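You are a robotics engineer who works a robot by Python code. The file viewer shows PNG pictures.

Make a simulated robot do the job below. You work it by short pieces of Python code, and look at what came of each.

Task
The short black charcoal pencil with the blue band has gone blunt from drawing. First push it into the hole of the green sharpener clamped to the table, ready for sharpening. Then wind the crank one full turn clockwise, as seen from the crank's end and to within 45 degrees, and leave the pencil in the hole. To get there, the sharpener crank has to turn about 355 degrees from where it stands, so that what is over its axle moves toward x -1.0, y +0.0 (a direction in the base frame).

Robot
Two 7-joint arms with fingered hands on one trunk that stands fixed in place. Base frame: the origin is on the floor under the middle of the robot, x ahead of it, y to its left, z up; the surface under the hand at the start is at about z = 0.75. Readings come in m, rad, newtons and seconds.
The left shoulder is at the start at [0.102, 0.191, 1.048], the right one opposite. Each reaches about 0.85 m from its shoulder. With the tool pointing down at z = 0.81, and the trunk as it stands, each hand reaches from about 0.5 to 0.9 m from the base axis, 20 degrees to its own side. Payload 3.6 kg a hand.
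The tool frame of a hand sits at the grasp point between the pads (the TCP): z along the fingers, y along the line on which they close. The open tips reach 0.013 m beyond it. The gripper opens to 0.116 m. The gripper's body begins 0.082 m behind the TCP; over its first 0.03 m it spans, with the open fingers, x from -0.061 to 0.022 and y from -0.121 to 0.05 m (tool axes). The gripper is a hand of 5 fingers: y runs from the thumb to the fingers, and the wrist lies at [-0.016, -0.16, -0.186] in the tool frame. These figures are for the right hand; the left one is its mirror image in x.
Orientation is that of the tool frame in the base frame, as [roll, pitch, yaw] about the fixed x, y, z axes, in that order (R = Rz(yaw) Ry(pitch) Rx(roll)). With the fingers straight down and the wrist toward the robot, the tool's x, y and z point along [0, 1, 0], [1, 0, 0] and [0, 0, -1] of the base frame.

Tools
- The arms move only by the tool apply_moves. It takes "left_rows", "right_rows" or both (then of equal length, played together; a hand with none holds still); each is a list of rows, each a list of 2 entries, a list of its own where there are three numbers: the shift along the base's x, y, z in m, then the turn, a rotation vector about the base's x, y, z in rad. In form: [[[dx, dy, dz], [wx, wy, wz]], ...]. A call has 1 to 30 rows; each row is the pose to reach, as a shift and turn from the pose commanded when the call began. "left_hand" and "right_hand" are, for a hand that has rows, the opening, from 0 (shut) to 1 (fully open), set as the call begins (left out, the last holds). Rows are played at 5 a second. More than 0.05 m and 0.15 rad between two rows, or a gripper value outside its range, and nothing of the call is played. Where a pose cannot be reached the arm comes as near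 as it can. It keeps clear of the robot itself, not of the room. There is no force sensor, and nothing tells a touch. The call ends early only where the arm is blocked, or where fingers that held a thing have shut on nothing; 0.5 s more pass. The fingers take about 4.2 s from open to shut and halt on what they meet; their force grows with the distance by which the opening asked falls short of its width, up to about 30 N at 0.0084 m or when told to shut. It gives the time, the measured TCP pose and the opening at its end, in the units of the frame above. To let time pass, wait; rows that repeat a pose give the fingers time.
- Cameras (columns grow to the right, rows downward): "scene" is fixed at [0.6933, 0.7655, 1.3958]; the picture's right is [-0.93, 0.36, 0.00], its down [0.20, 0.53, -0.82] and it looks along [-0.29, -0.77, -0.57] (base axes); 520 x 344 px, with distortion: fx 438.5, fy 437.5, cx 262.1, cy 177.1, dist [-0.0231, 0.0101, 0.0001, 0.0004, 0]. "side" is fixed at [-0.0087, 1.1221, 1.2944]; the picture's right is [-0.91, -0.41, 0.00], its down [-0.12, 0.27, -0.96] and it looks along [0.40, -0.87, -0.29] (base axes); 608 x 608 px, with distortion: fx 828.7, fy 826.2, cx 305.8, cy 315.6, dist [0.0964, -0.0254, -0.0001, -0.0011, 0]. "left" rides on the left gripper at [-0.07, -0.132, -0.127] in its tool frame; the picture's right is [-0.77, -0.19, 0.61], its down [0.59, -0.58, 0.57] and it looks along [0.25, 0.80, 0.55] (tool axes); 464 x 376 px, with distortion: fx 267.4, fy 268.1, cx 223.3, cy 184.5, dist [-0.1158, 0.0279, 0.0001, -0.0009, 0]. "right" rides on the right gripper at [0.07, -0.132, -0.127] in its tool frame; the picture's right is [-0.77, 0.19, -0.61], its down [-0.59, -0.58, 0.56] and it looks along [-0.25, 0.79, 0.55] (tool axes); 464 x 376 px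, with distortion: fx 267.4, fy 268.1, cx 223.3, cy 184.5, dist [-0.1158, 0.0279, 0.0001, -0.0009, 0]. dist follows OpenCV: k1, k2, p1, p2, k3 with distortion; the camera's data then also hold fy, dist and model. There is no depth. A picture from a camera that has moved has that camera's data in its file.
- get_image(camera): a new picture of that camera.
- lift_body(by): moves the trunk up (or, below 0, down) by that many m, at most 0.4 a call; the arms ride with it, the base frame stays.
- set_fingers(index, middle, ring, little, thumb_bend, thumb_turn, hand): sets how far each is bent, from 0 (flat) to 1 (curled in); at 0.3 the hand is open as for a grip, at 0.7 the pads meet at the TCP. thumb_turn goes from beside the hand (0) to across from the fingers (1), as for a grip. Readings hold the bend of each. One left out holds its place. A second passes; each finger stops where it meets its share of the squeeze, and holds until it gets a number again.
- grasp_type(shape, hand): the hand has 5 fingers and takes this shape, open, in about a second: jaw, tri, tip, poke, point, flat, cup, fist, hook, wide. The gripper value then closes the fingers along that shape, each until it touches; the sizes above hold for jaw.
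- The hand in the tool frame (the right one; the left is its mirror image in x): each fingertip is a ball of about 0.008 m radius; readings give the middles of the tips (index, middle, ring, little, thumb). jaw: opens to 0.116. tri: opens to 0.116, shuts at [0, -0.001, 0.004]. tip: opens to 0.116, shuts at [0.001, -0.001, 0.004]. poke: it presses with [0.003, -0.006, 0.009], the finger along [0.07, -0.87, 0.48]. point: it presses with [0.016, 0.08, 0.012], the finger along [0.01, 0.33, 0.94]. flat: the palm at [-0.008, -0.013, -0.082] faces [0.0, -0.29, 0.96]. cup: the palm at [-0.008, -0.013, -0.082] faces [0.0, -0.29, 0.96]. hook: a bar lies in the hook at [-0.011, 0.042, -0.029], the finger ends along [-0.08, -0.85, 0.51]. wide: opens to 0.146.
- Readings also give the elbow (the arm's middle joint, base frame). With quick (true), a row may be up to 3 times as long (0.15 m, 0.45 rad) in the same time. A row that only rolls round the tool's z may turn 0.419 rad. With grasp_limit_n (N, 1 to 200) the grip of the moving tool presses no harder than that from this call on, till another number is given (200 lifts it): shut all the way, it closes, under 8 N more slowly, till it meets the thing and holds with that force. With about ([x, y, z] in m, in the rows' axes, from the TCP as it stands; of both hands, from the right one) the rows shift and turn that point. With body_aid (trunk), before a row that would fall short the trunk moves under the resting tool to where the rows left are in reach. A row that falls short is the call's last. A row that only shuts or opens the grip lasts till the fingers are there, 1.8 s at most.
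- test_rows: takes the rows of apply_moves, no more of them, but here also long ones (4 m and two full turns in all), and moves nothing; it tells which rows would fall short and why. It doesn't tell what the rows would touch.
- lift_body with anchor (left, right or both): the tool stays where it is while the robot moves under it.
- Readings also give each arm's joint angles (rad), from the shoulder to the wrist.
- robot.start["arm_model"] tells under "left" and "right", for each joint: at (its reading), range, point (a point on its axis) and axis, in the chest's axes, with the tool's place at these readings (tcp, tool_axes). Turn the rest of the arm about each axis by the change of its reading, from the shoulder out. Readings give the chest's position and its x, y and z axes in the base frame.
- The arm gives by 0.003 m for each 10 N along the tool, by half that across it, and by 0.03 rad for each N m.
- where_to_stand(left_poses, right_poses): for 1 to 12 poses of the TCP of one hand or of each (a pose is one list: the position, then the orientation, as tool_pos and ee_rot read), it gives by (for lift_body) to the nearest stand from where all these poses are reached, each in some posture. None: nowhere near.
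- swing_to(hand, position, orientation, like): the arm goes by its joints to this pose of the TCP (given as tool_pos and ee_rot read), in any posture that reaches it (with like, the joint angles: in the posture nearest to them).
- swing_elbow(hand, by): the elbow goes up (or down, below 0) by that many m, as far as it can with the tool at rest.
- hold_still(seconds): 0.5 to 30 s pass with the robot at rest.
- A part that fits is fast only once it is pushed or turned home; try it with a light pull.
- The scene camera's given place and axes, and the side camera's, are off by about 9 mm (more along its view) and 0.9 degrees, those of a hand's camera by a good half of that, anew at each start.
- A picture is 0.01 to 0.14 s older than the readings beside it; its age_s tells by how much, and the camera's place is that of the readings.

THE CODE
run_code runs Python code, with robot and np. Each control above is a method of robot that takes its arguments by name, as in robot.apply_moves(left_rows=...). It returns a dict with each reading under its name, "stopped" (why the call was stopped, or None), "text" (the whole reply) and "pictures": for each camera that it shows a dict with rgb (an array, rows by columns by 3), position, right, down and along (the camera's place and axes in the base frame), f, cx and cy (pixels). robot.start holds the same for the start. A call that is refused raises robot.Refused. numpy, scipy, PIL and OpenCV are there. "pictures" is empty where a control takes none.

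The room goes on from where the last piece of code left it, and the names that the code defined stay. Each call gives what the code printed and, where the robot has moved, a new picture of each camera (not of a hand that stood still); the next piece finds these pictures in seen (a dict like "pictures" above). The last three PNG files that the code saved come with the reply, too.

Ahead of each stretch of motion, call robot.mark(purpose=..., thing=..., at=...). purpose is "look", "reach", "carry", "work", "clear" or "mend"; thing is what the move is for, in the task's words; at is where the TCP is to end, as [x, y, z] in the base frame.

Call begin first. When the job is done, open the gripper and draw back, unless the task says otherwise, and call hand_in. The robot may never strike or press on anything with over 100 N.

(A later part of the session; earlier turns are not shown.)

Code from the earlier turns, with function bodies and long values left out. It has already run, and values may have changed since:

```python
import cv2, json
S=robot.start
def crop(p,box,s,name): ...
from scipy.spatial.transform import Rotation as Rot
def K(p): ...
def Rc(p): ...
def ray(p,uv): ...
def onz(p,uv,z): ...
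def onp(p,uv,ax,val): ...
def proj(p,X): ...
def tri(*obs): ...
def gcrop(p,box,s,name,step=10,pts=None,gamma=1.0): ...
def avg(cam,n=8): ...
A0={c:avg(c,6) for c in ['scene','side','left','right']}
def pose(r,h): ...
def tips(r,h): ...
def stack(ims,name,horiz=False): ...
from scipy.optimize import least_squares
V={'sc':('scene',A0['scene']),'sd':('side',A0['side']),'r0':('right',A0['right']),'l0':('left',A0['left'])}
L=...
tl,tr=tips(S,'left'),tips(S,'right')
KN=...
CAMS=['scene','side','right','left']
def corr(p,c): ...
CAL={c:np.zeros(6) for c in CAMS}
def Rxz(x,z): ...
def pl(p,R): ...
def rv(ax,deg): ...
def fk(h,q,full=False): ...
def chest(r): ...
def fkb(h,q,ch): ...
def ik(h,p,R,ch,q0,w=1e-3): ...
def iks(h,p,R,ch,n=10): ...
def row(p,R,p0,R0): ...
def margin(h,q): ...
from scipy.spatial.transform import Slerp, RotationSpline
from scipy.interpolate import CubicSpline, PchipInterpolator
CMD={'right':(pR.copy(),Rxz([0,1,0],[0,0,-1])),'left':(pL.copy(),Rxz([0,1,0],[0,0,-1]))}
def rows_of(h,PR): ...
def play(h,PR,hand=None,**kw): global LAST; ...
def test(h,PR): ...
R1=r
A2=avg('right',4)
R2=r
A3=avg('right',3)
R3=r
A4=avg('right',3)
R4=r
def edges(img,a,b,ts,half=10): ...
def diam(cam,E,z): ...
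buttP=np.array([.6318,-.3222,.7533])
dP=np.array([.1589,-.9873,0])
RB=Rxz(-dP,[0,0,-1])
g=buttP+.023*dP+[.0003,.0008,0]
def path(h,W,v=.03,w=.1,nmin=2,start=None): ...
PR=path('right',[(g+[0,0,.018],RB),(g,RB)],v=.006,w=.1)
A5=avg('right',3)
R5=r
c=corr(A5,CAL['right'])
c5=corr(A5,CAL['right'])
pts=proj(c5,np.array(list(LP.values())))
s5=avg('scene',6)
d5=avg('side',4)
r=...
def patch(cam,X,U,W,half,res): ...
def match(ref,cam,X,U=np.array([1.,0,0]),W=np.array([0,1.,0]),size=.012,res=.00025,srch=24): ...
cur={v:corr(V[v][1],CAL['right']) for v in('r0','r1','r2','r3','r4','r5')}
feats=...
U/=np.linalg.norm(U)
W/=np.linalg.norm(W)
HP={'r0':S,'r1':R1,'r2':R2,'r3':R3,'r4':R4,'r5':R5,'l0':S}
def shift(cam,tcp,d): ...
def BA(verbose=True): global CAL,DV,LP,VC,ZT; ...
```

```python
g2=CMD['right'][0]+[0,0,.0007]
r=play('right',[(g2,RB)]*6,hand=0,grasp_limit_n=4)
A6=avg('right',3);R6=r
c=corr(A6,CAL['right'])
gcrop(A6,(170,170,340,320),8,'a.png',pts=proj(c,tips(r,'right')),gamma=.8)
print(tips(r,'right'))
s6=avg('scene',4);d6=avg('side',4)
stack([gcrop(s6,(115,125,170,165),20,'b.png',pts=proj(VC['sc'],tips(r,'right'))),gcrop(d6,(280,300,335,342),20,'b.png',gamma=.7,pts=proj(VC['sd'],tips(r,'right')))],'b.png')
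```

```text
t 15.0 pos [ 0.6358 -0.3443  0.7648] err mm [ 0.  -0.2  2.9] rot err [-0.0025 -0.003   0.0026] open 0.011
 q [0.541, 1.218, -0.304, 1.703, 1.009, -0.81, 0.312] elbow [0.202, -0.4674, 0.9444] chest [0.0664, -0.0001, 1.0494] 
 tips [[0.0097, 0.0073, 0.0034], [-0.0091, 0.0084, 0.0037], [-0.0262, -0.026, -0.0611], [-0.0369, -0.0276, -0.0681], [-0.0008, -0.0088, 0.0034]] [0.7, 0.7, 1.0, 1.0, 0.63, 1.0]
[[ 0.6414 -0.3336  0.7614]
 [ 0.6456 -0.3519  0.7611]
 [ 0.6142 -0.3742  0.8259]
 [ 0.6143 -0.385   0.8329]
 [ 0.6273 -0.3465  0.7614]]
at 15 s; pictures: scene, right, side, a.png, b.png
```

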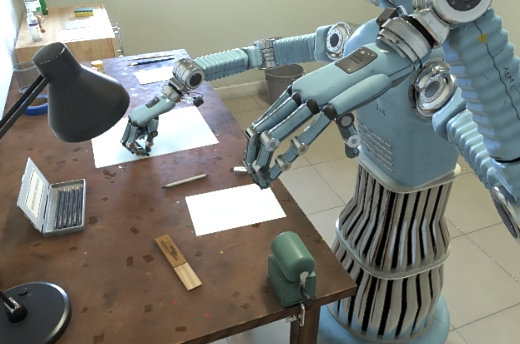

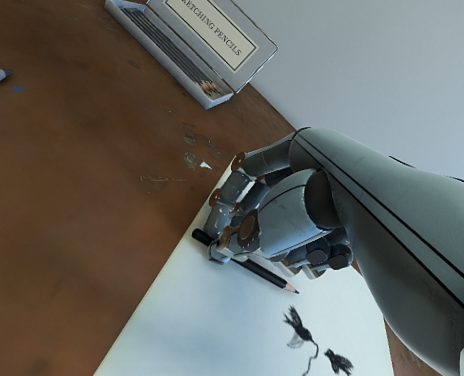

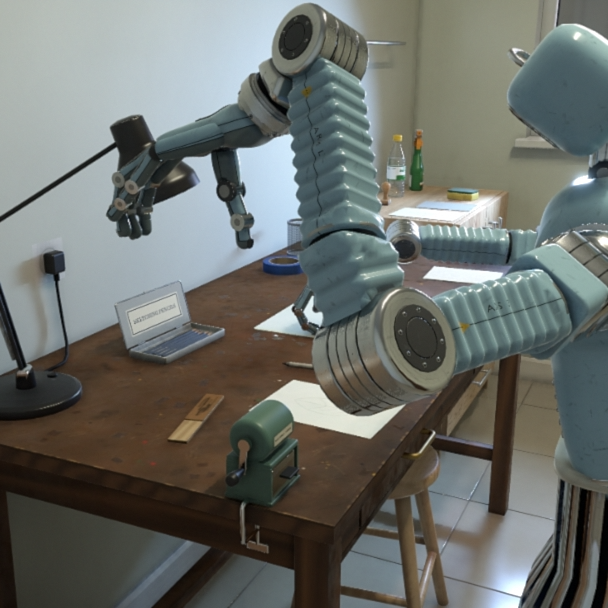

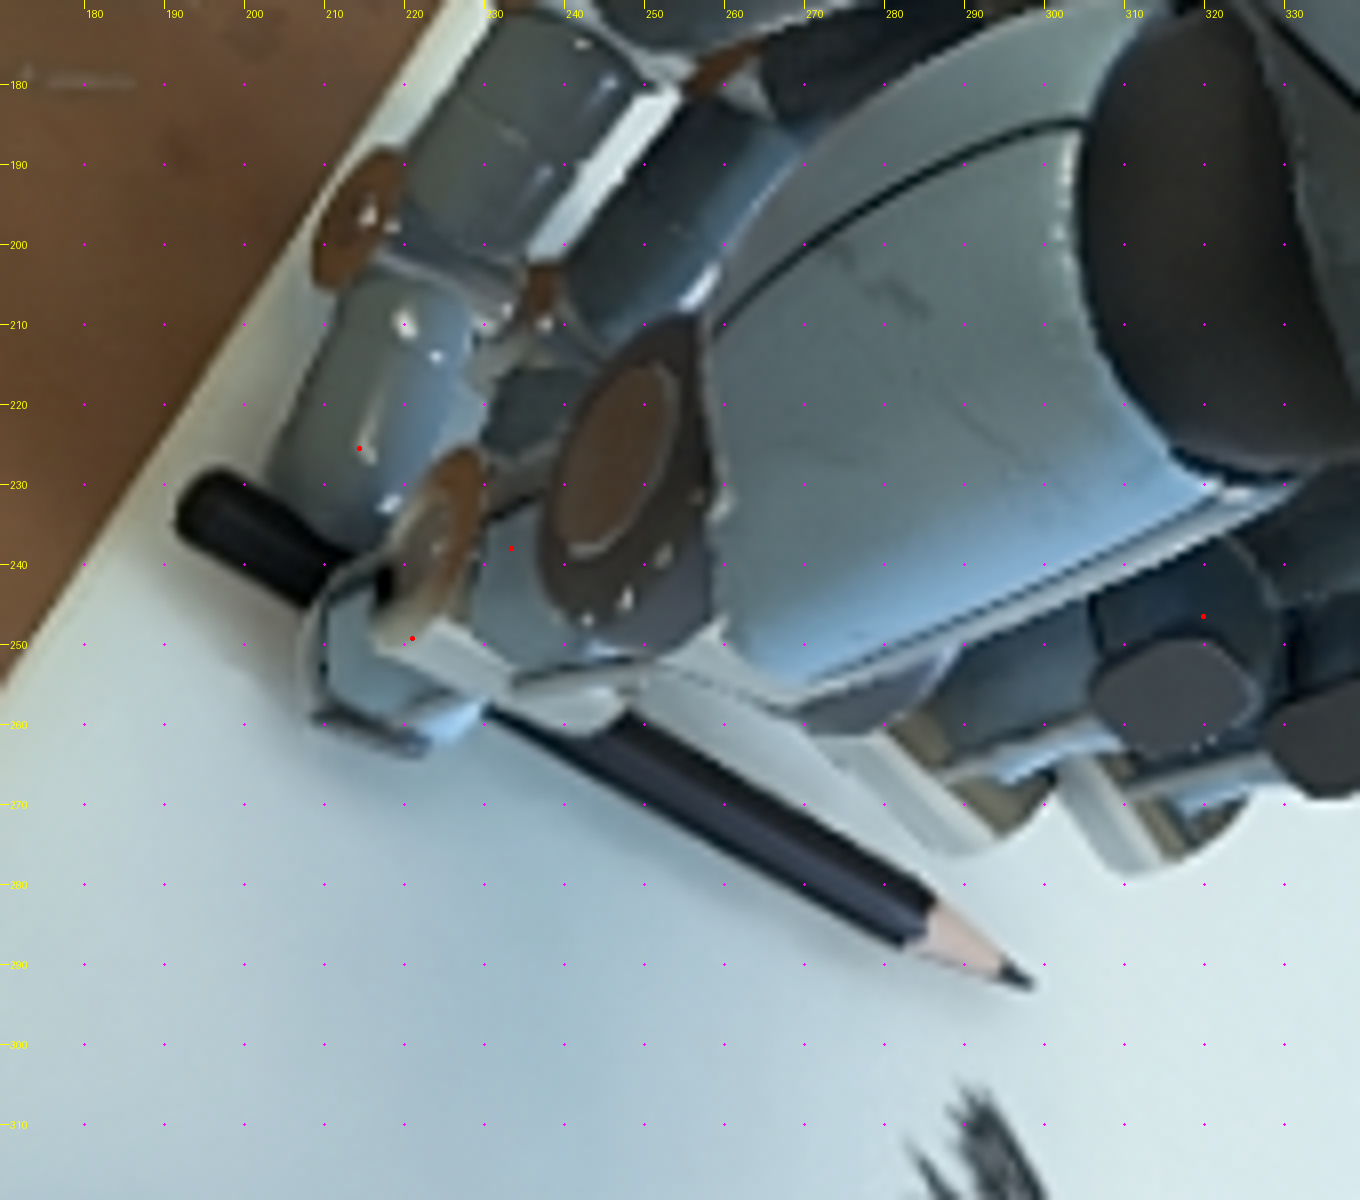

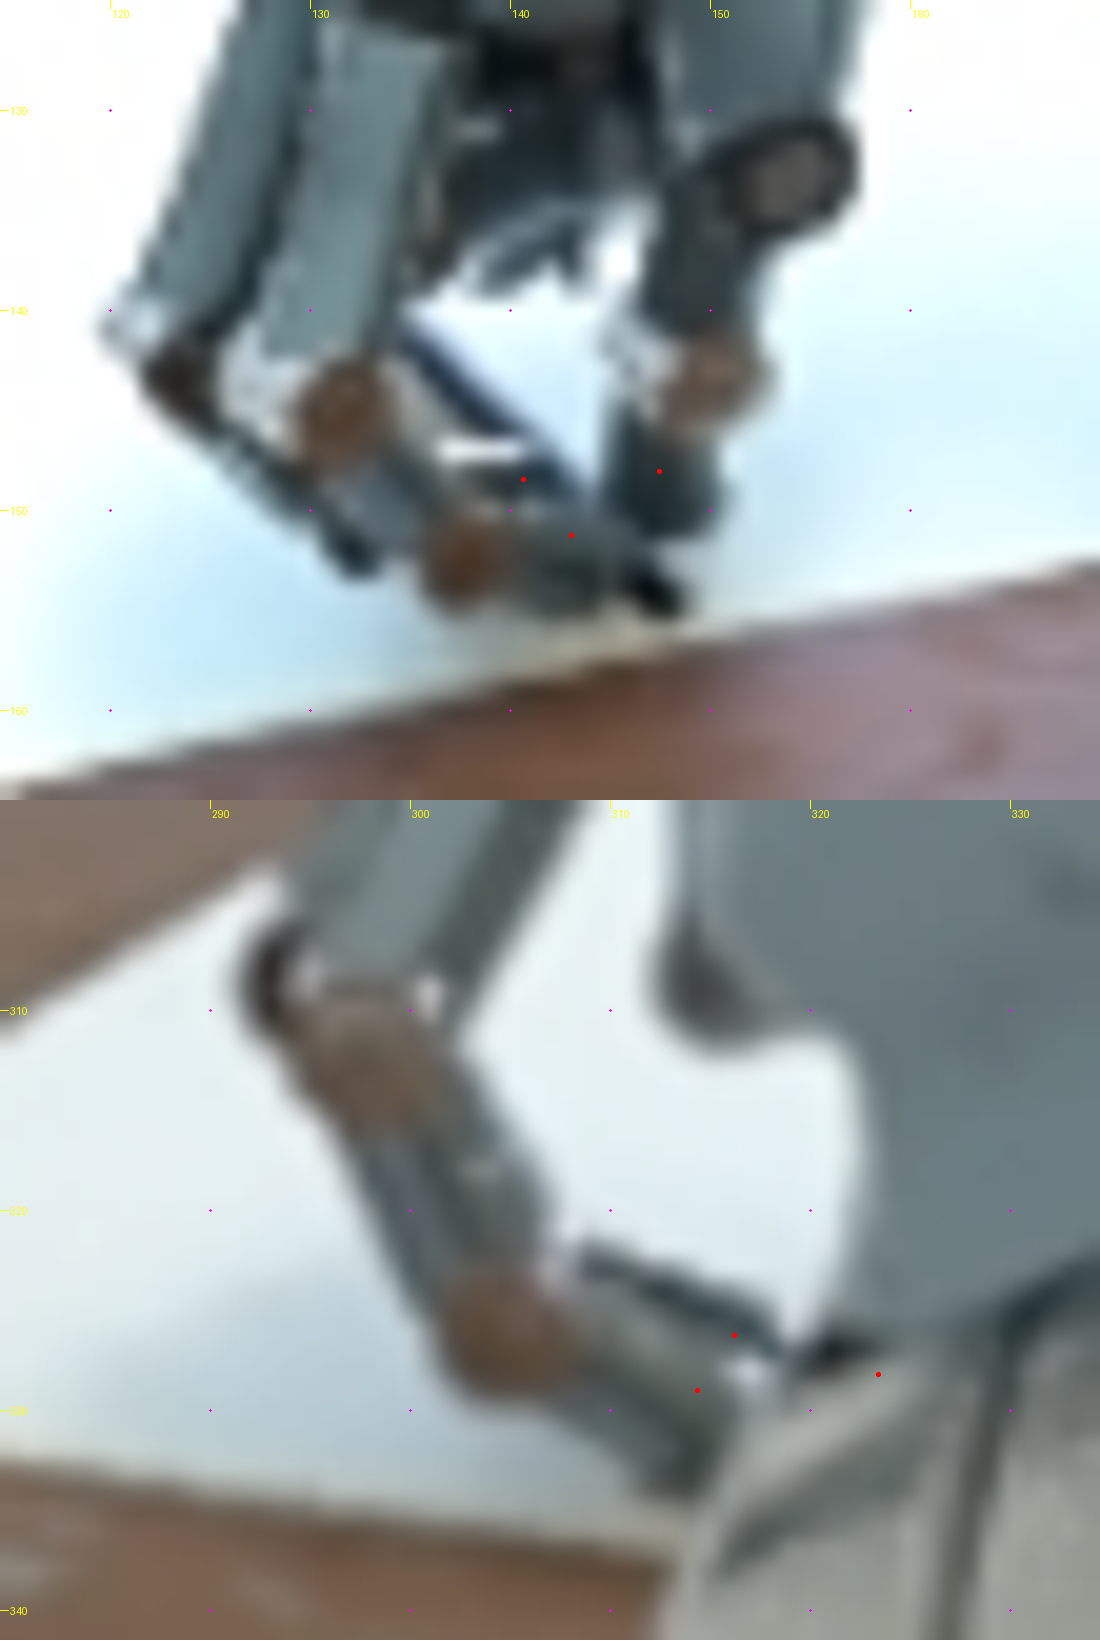

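```python
a=gcrop(A0['side'],(100,190,160,245),12,'a.png',gamma=.5,pts=proj(VC['sd'],tl),step=20)
b=gcrop(A0['side'],(215,200,265,255),12,'a.png',gamma=.5,pts=proj(VC['sd'],tl),step=20)
stack([a,b],'a.png',True)
a=gcrop(A0['scene'],(238,150,295,195),12,'b.png',gamma=.7,pts=proj(VC['sc'],tl),step=20)
b=gcrop(A0['scene'],(330,120,370,165),12,'b.png',gamma=.7,pts=proj(VC['sc'],tl),step=20)
stack([a,b],'b.png',True)
a=gcrop(A0['left'],(150,130,235,215),8,'c.png',gamma=.7,pts=proj(VC['l0'],tl),step=20)
b=gcrop(A0['left'],(190,275,275,360),8,'c.png',gamma=.7,pts=proj(VC['l0'],tl),step=20)
stack([a,b],'c.png',True)
```

```text
at 15 s; pictures: a.png, b.png, c.png
```

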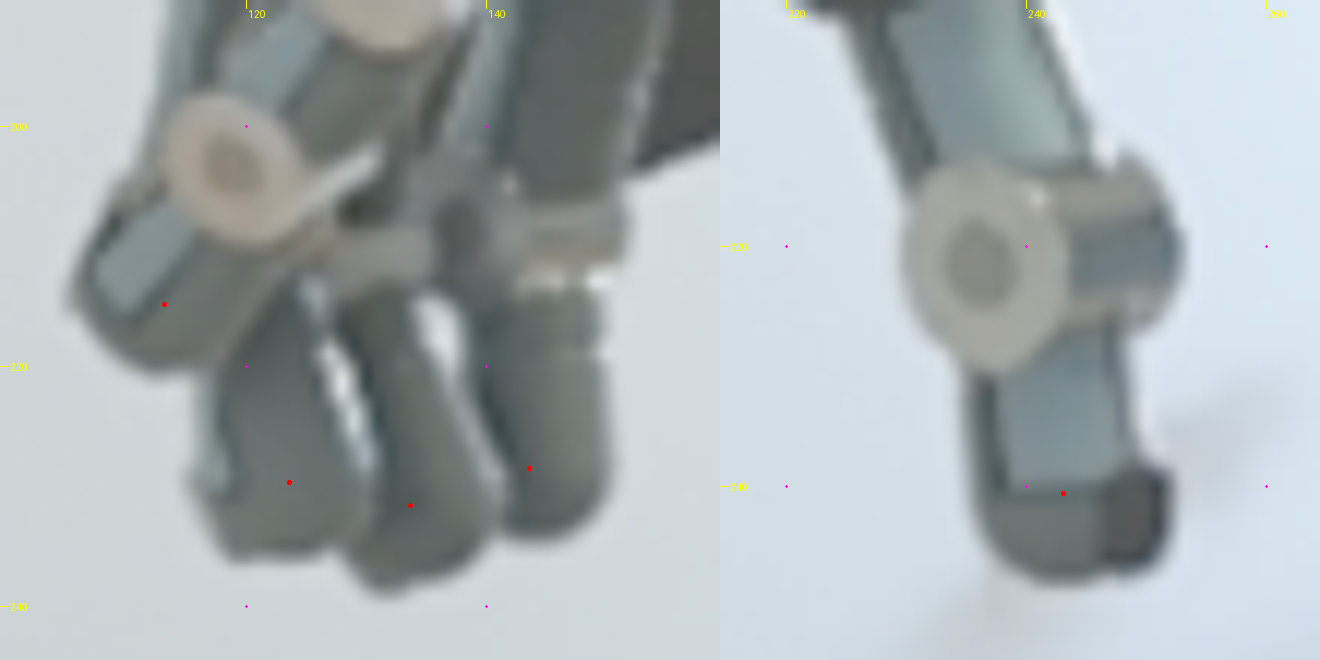

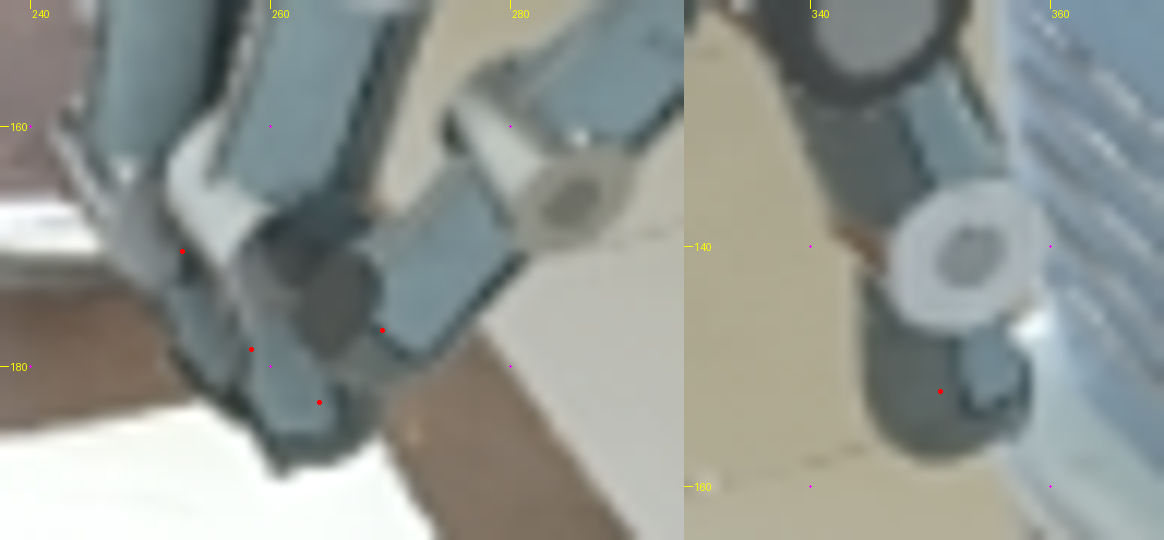

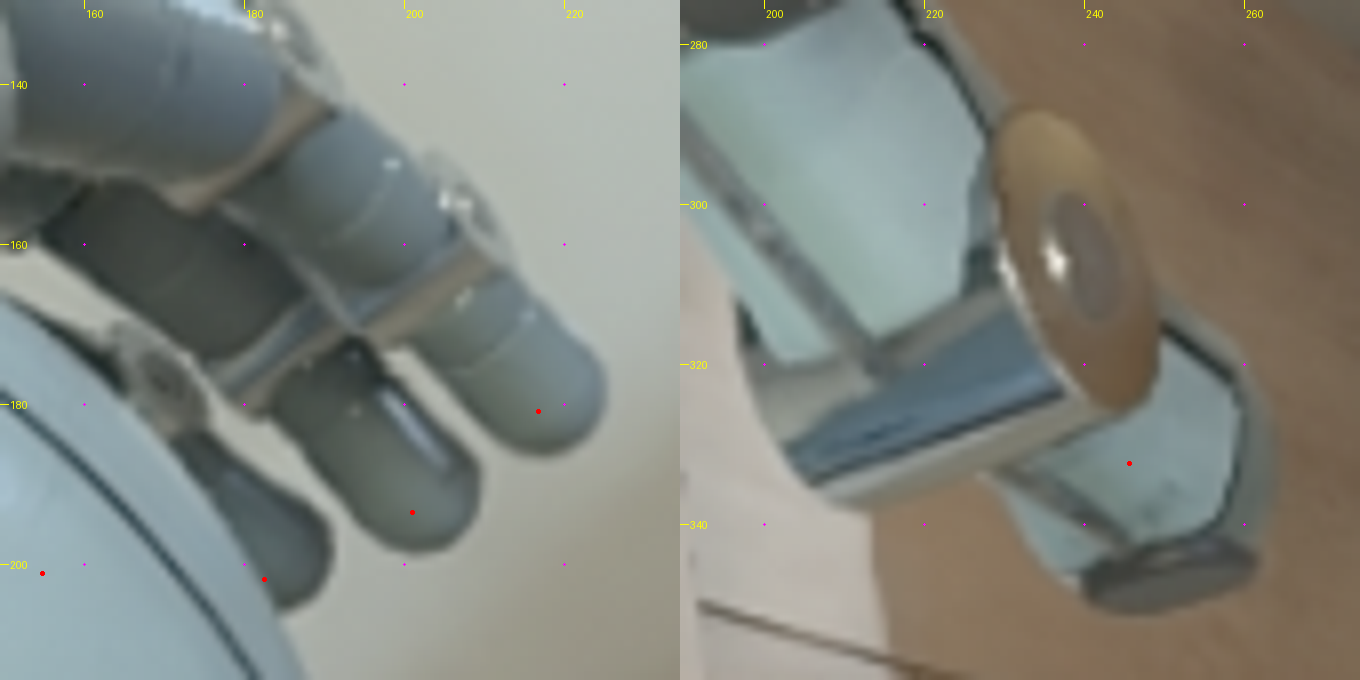

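```python
c6=corr(A6,CAL['right'])
a=onz(c6,(195,231.8),.7528);b=onz(c6,(298.7,292.8),.7528);print(a,b,np.linalg.norm(a-b),np.degrees(np.arctan2(*(b-a)[1::-1])))
buttP=a;dP=(b-a)/np.linalg.norm(b-a);RB=Rxz(-dP,[0,0,-1])
def tilt(R,deg): return R@rv([1,0,0],deg)
print('tool y after tilt',tilt(RB,7)[:,1])
g=buttP+.023*dP+RB[:,1]*.012;g[2]=.778
robot.mark(purpose='mend',thing='short black charcoal pencil with the blue band',at=[float(g[0]),float(g[1]),.76])
r=play('right',path('right',[(CMD['right'][0]+[0,0,.01],CMD['right'][1]),(g,tilt(RB,7))],v=.008))
r=robot.set_fingers(index=.72,middle=.72,thumb_bend=.56,hand='right');LAST=r;print(r['text'])
A7=avg('right',3);R7=r
c=corr(A7,CAL['right'])
gcrop(A7,(160,170,330,340),8,'a.png',pts=proj(c,tips(r,'right')),gamma=.8)
print(tips(r,'right'))
s7=avg('scene',4);d7=avg('side',4)
stack([gcrop(s7,(115,125,170,165),20,'b.png',pts=proj(VC['sc'],tips(r,'right'))),gcrop(d7,(280,295,335,337),20,'b.png',gamma=.7,pts=proj(VC['sd'],tips(r,'right')))],'b.png')
```

```text
[ 0.6316 -0.3254  0.7528] [ 0.659  -0.4353  0.7528] 0.11324356299664717 -75.9649252245249
tool y after tilt [ 0.9629  0.2407 -0.1219]
STOPPED stopped in row 6 (right hand): the held thing left the tool; the commanded pose is now the measured one t: 16.9
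left_tool_pos: [0.4849, 0.3519, 1.1029]
left_ee_rot: [3.141, 0.002, 1.572]
left_opening: 0.116
left_shape: jaw
left_bend: [0.3, 0.3, 0.3, 0.3, 0.3, 0.98]
left_fingertips: [[-0.0094, 0.0666, 0.005], [0.0097, 0.0662, 0.0049], [0.0278, 0.0659, -0.0006], [0.044, 0.0658, -0.0197], [-0.0002, -0.0664, 0.0034]]
left_joint angles: [0.838, 1.438, 0.447, 1.998, 1.393, -1.859, 0.534]
left_elbow: [0.2117, 0.4853, 1.0514]
right_tool_pos: [0.6489, -0.3459, 0.7784]
right_ee_rot: [-3.02, -0.003, 1.817]
right_opening: 0.0
right_shape: tri
right_bend: [0.71, 0.71, 0.95, 0.96, 0.69, 1.0]
right_fingertips: [[0.0084, 0.0037, 0.0048], [-0.0093, 0.0052, 0.0052], [-0.0254, -0.0274, -0.052], [-0.037, -0.0292, -0.0609], [0.0003, -0.0104, 0.0024]]
right_joint angles: [0.731, 1.21, -0.377, 1.543, 1.218, -0.963, 0.087]
right_elbow: [0.2381, -0.4575, 0.9606]
right joints allow a turn about the tool's z of: [2.094, -0.873]
trunk travel left (down, up): [-0.242, 0.52]
chest position: [0.0666, -0.0002, 1.0494]
chest axes: [[0.975, 0.0, -0.2223], [0.0, 1.0, 0.0], [0.2223, 0.0, 0.975]]
stopped in row 6 (right hand): the held thing left the tool; the commanded pose is now the measured one
t 16.9 pos [ 0.6489 -0.3459  0.7784] err mm [ 0.1 -1.1  0.4] rot err [0.0031 0.0002 0.0012] open 0.0
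 q [0.731, 1.21, -0.377, 1.543, 1.218, -0.963, 0.087] elbow [0.2381, -0.4575, 0.9606] chest [0.0666, -0.0002, 1.0494] 
 tips [[0.0084, 0.0037, 0.0048], [-0.0093, 0.0052, 0.0052], [-0.0254, -0.0274, -0.052], [-0.037, -0.0292, -0.0609], [0.0003, -0.0104, 0.0024]] [0.71, 0.71, 0.95, 0.96, 0.69, 1.0]
t: 18.2
left_tool_pos: [0.485, 0.3519, 1.103]
left_ee_rot: [3.141, 0.002, 1.572]
left_opening: 0.116
left_shape: jaw
left_bend: [0.3, 0.3, 0.3, 0.3, 0.3, 0.98]
left_fingertips: [[-0.0094, 0.0666, 0.005], [0.0097, 0.0662, 0.0049], [0.0278, 0.0659, -0.0006], [0.044, 0.0658, -0.0197], [-0.0002, -0.0664, 0.0034]]
left_joint angles: [0.838, 1.438, 0.447, 1.998, 1.393, -1.859, 0.534]
left_elbow: [0.2117, 0.4853, 1.0514]
right_tool_pos: [0.6488, -0.346, 0.7783]
right_ee_rot: [-3.02, -0.003, 1.817]
right_opening: 0.0084
right_shape: fingers
right_bend: [0.72, 0.72, 0.97, 0.98, 0.61, 1.0]
right_fingertips: [[0.0089, 0.0022, 0.0019], [-0.009, 0.0029, 0.0018], [-0.0246, -0.0284, -0.0554], [-0.0366, -0.0294, -0.0646], [-0.0022, -0.0178, 0.005]]
right_joint angles: [0.731, 1.21, -0.377, 1.543, 1.216, -0.963, 0.087]
right_elbow: [0.2381, -0.4575, 0.9606]
trunk travel left (down, up): [-0.242, 0.52]
chest position: [0.0666, -0.0002, 1.0494]
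chest axes: [[0.975, 0.0, -0.2223], [0.0, 1.0, 0.0], [0.2223, 0.0, 0.975]]
[[ 0.6485 -0.3369  0.7762]
 [ 0.6536 -0.3541  0.7761]
 [ 0.634  -0.3753  0.8367]
 [ 0.6371 -0.3869  0.8459]
 [ 0.6316 -0.3526  0.7755]]
at 18 s; pictures: scene, right, side, a.png, b.png
```

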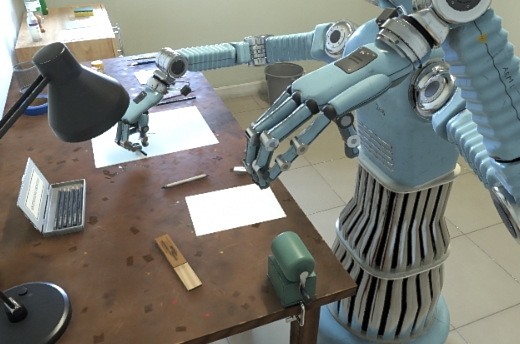

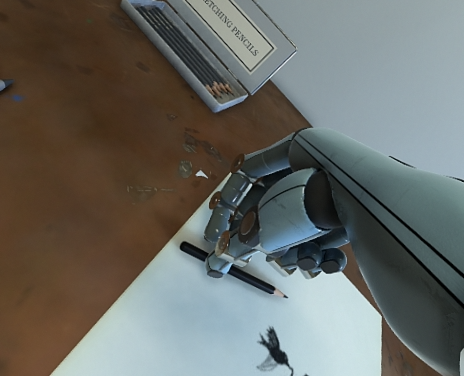

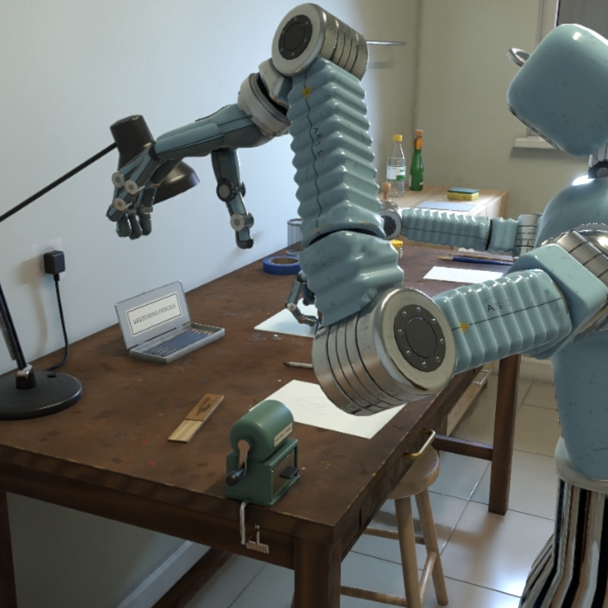

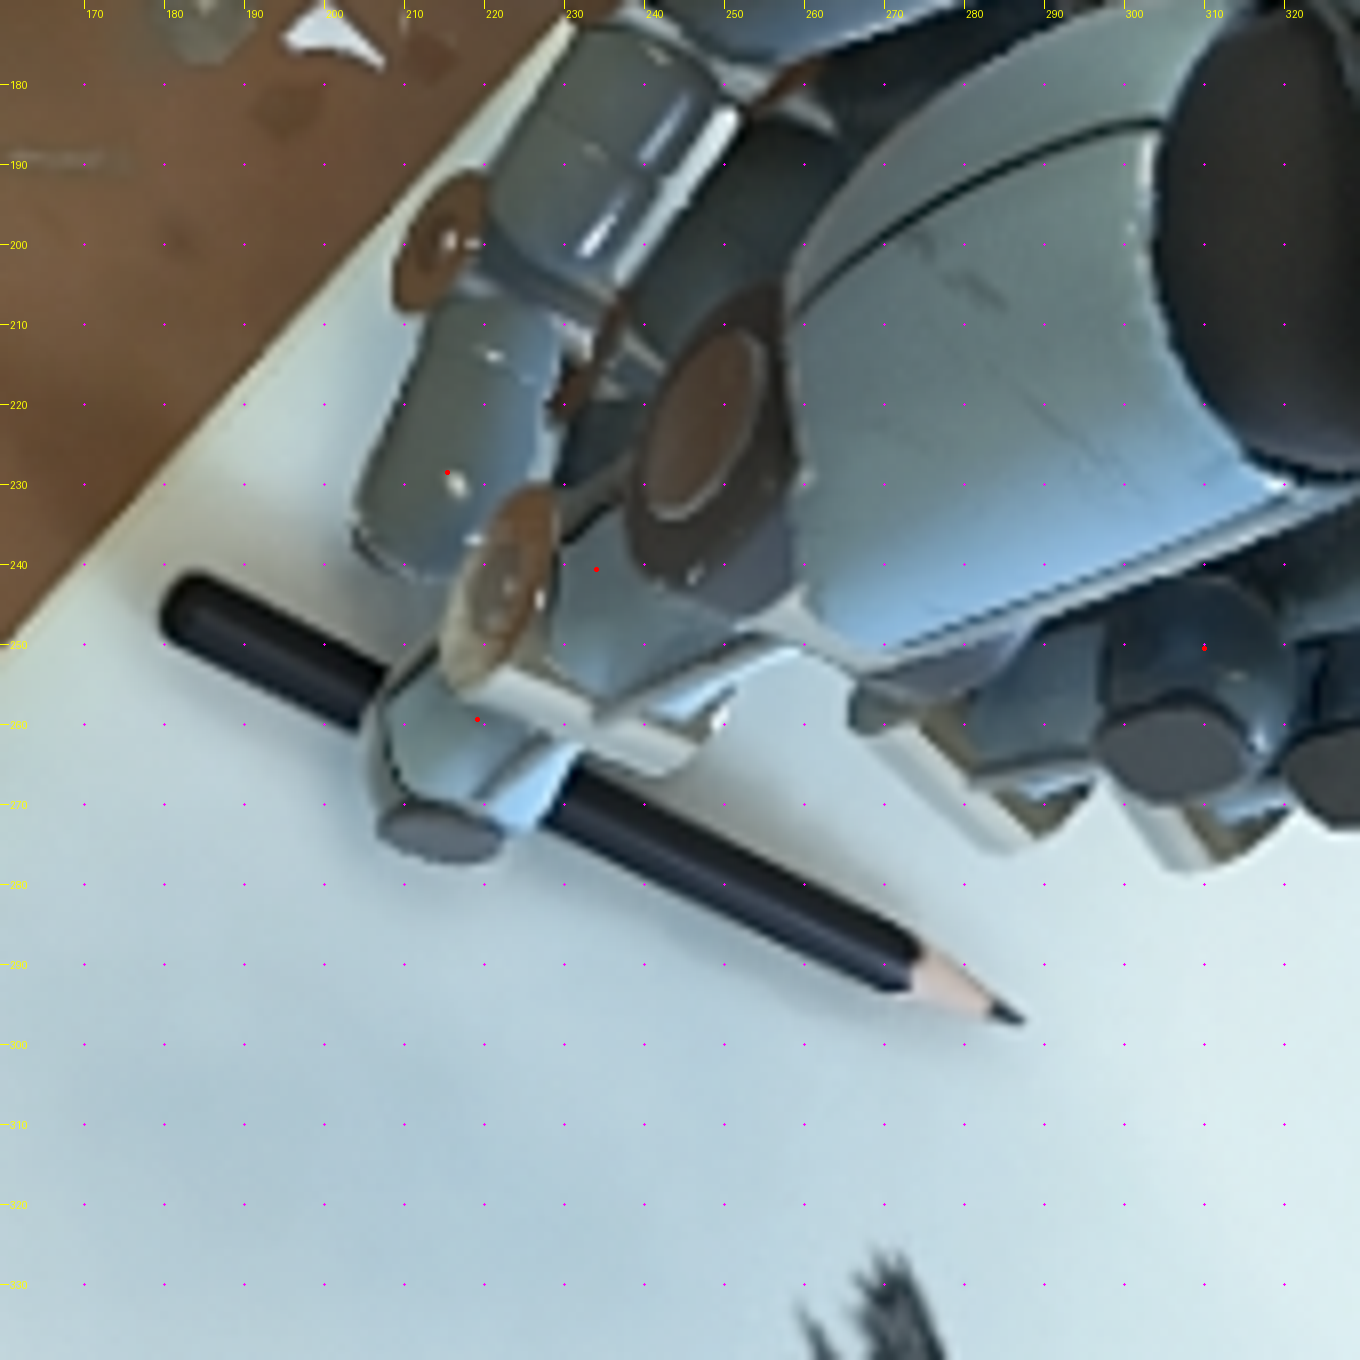

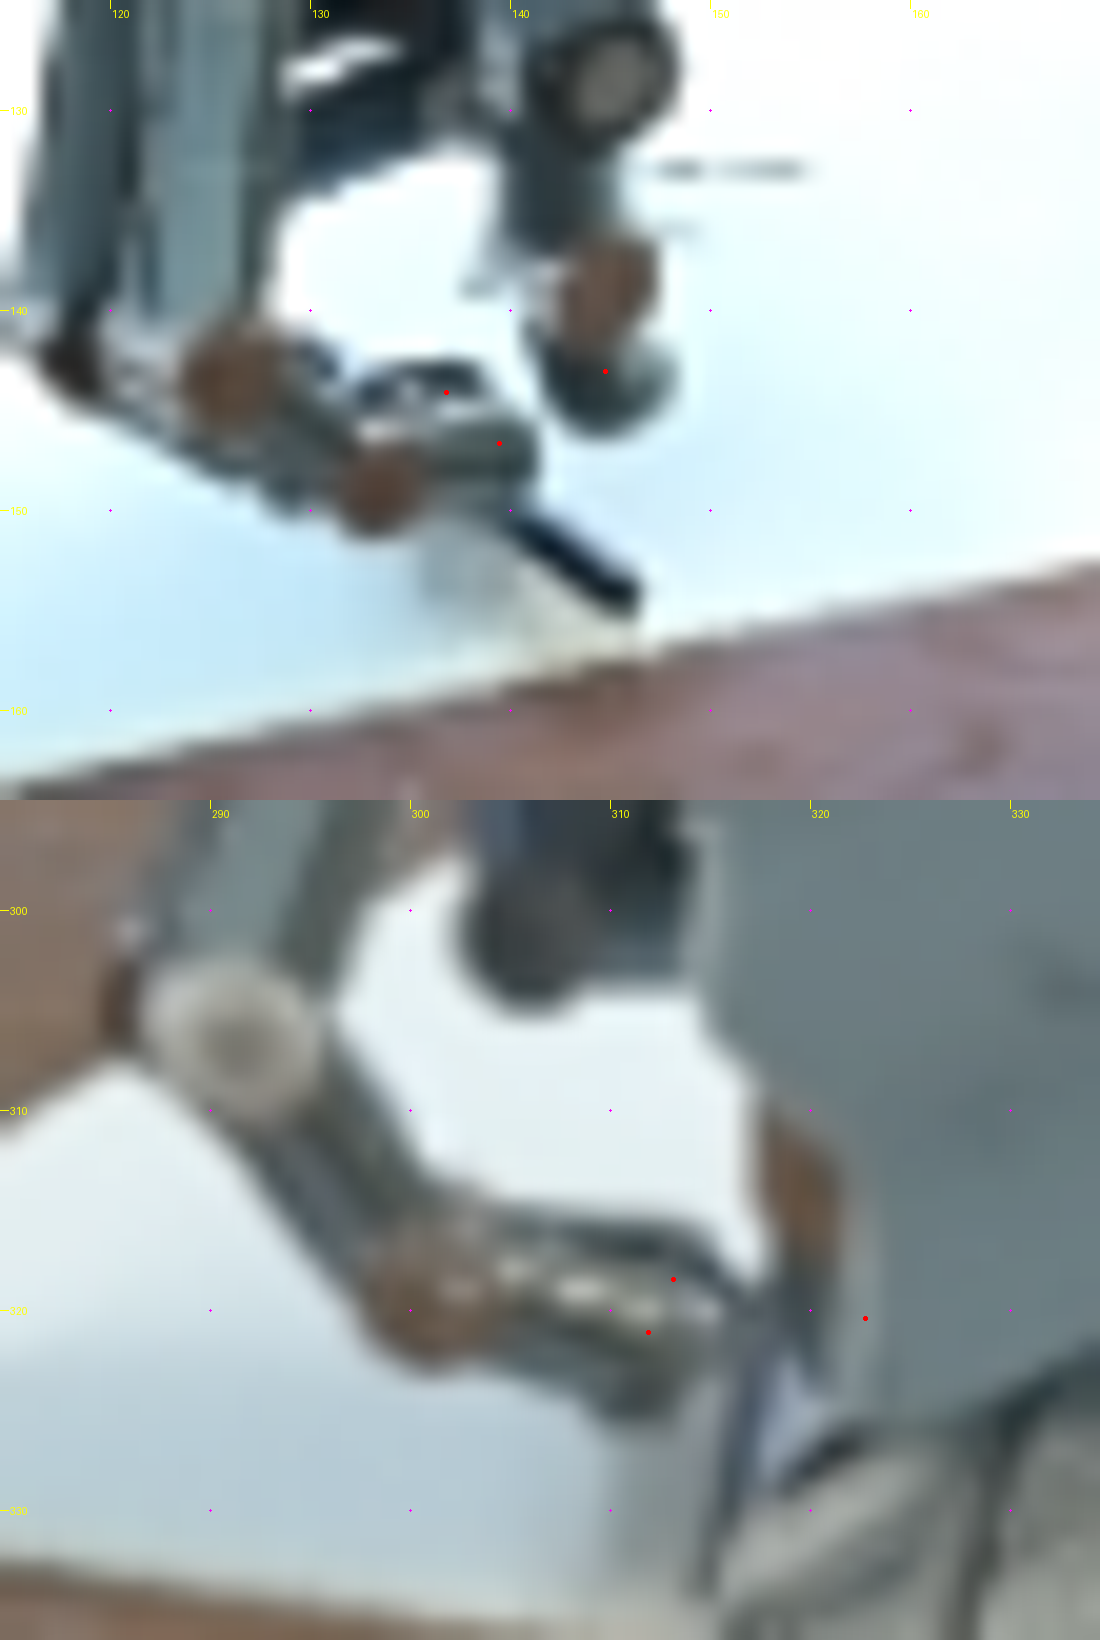

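```python
t=robot.test_rows(right_rows=[[[0,0,0],[0,0,0]]]);print(t['text'],{k:v for k,v in t.items() if k not in('text','pictures')})
A8=avg('right',3)
print(np.abs(A8['rgb'].astype(float)-A7['rgb']).max())
stack([gcrop(X,(195,200,345,290),6,'a.png',gamma=.7) for X in (A2,A7,A8)],'a.png')
c8=corr(A8,CAL['right'])
a=onz(c8,(182.8,244.8),.7528);b=onz(c8,(287.6,297.2),.7528);print(a,b,np.linalg.norm(a-b),np.degrees(np.arctan2(*(b-a)[1::-1])))
```

```text
every row is in reach
right fingertips at the last pose, as now bent (base frame): [[0.649, -0.337, 0.776], [0.653, -0.354, 0.776], [0.634, -0.376, 0.837], [0.637, -0.387, 0.846], [0.631, -0.352, 0.776]] {'stopped': None, 'every row is in reach': '', 'right fingertips at the last pose, as now bent (base frame)': [[0.649, -0.337, 0.776], [0.653, -0.354, 0.776], [0.634, -0.376, 0.837], [0.637, -0.387, 0.846], [0.631, -0.352, 0.776]]}
7.0
[ 0.6342 -0.3296  0.7528] [ 0.6746 -0.4349  0.7528] 0.11276349124861058 -69.05647735136745
at 18 s; pictures: scene, side, a.png
```

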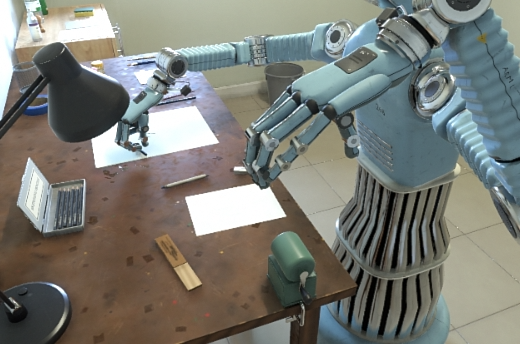

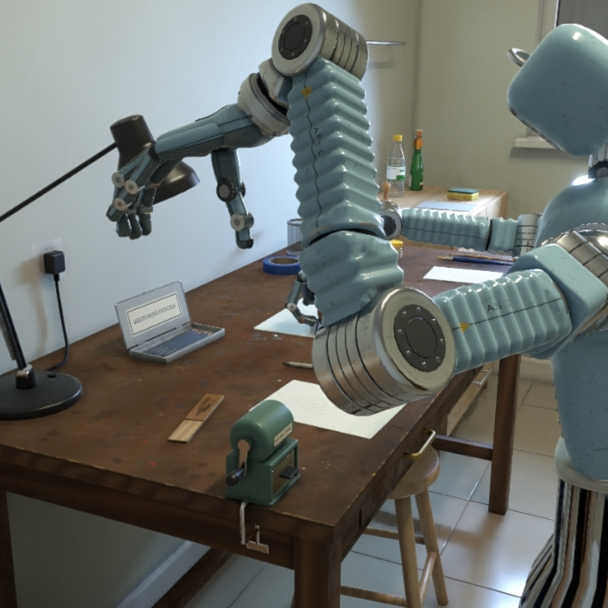

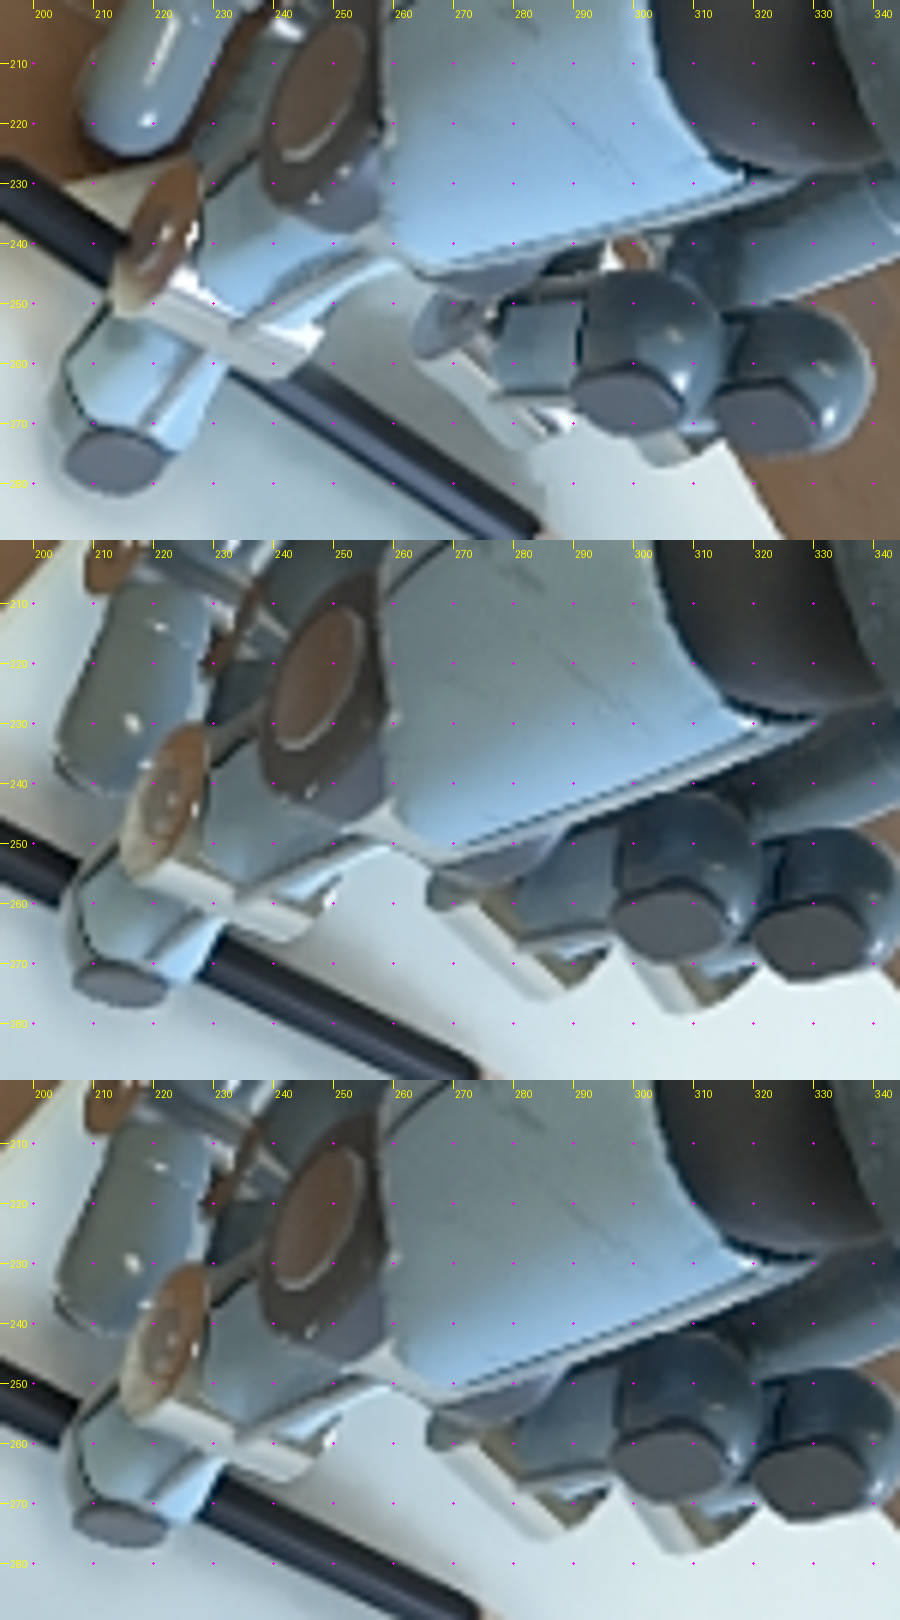

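```python
buttP=a;dP=(b-a)/np.linalg.norm(b-a);RB=Rxz(-dP,[0,0,-1])
def fing(h='right',**k):
    global LAST
    r=robot.set_fingers(hand=h,**k);LAST=r
    print('t',r['t'],r['stopped'],'pos',r[h+'_tool_pos'],'open',r[h+'_opening'],r[h+'_bend'],'\n tips',r[h+'_fingertips']);return r
r=fing(ring=.88,little=.9,thumb_bend=.54)
A8=avg('right',3);R8=r
c=corr(A8,CAL['right'])
gcrop(A8,(160,190,350,320),7,'a.png',pts=proj(c,tips(r,'right')),gamma=.8)
print(tips(r,'right'))
```

```text
t 19.5 None pos [0.6489, -0.346, 0.7783] open 0.0099 [0.72, 0.72, 0.94, 0.96, 0.62, 1.0] 
 tips [[0.0089, 0.0022, 0.0019], [-0.009, 0.0029, 0.0018], [-0.0269, -0.0278, -0.0488], [-0.037, -0.0289, -0.0603], [-0.002, -0.0201, 0.0042]]
[[ 0.6486 -0.3369  0.7762]
 [ 0.6537 -0.3541  0.7761]
 [ 0.6345 -0.3775  0.83  ]
 [ 0.6372 -0.3873  0.8415]
 [ 0.6295 -0.3529  0.7766]]
at 19 s; pictures: scene, side, a.png
```

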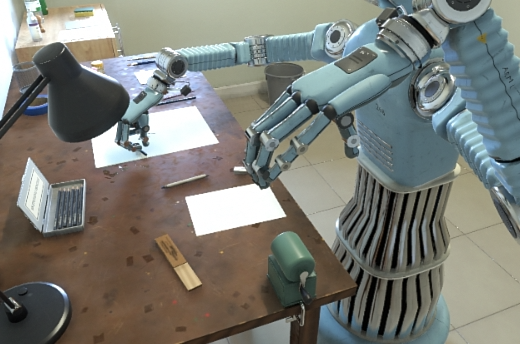

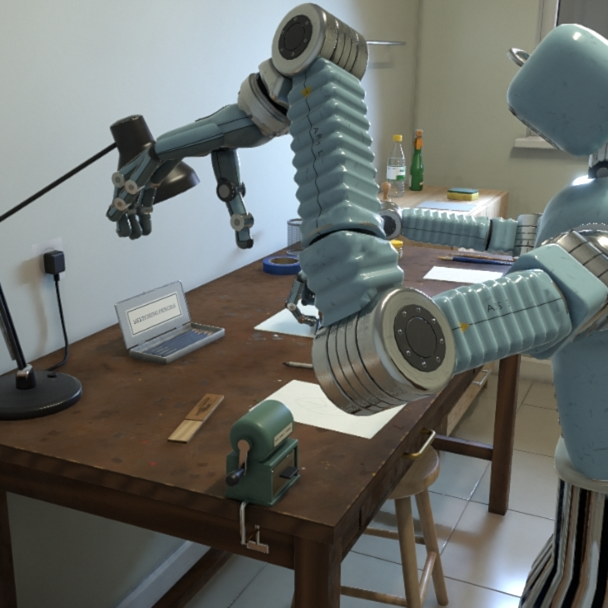

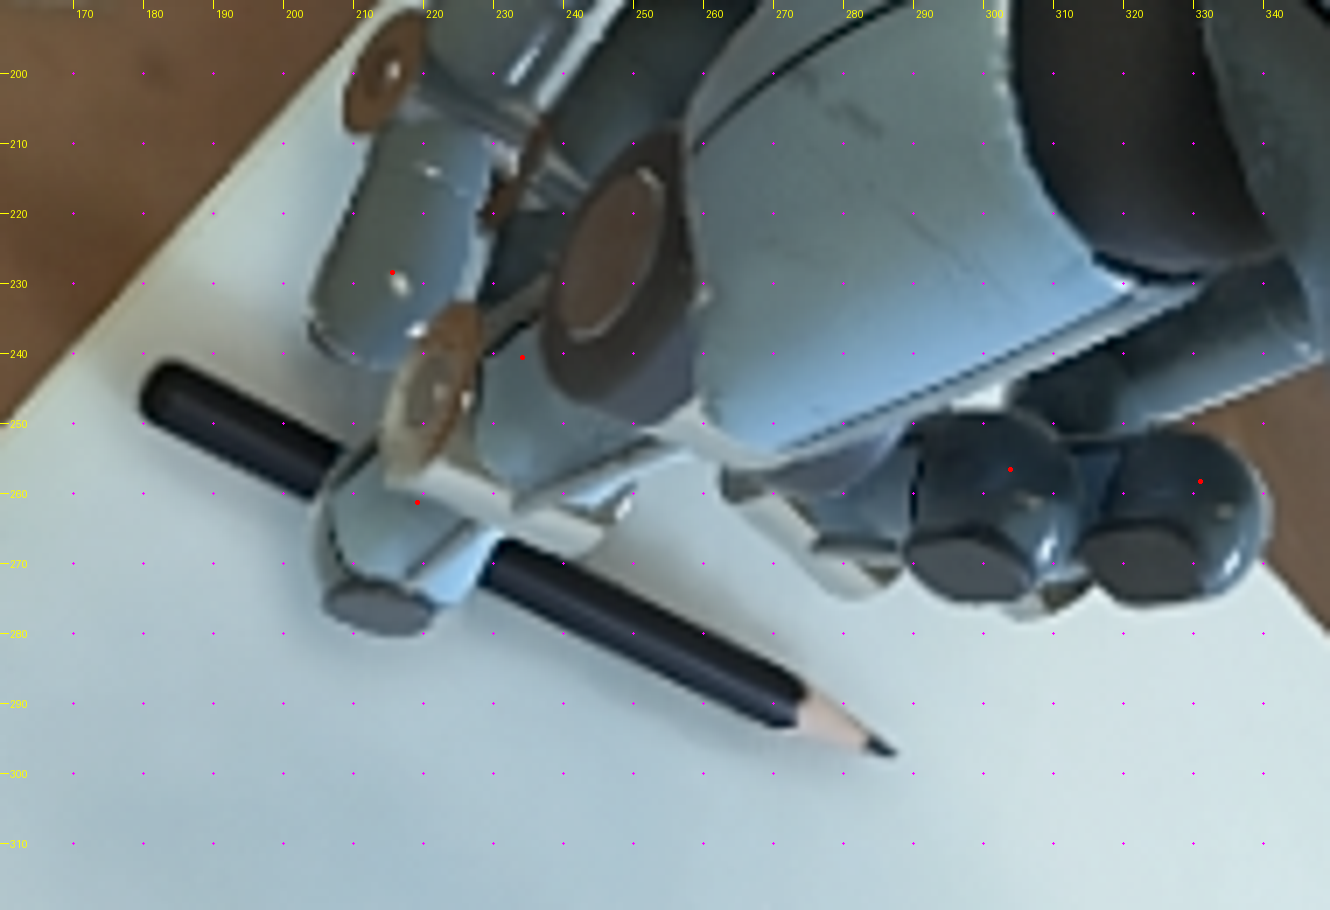

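```python
r=fing(thumb_bend=.50)
RT=tilt(RB,7)
fc=np.array([0,.0025,.0019])           # finger centres in the tool frame
tgt=buttP+.023*dP+RB[:,1]*.0135;tgt[2]=.7568
g=tgt-RT@fc;print(g)
ty=r['right_fingertips'][4][1];print('thumb y',ty)
if ty<-.024:
    robot.mark(purpose='mend',thing='short black charcoal pencil with the blue band',at=[float(x) for x in g])
    r=play('right',path('right',[(g+[0,0,.013],RT),(g,RT)],v=.005,w=.06))
A9=avg('right',3);R9=r
c=corr(A9,CAL['right'])
gcrop(A9,(160,190,350,320),7,'a.png',pts=proj(c,tips(r,'right')),gamma=.8)
print(tips(r,'right'))
s9=avg('scene',4);d9=avg('side',4)
stack([gcrop(s9,(115,125,170,165),20,'b.png',pts=proj(VC['sc'],tips(r,'right'))),gcrop(d9,(280,300,335,342),20,'b.png',gamma=.7,pts=proj(VC['sd'],tips(r,'right')))],'b.png')
```

```text
t 20.8 None pos [0.6489, -0.346, 0.7783] open 0.013 [0.72, 0.72, 0.9, 0.94, 0.61, 1.0] 
 tips [[0.0089, 0.0022, 0.0019], [-0.009, 0.0029, 0.0018], [-0.0259, -0.0269, -0.0406], [-0.0353, -0.0281, -0.0567], [-0.0018, -0.0232, 0.0058]]
[ 0.653  -0.3471  0.759 ]
thumb y -0.0232
[[ 0.6486 -0.3369  0.7762]
 [ 0.6537 -0.3541  0.7761]
 [ 0.6341 -0.3766  0.8218]
 [ 0.6372 -0.3855  0.8379]
 [ 0.6263 -0.3535  0.7754]]
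at 21 s; pictures: scene, right, side, a.png, b.png
```

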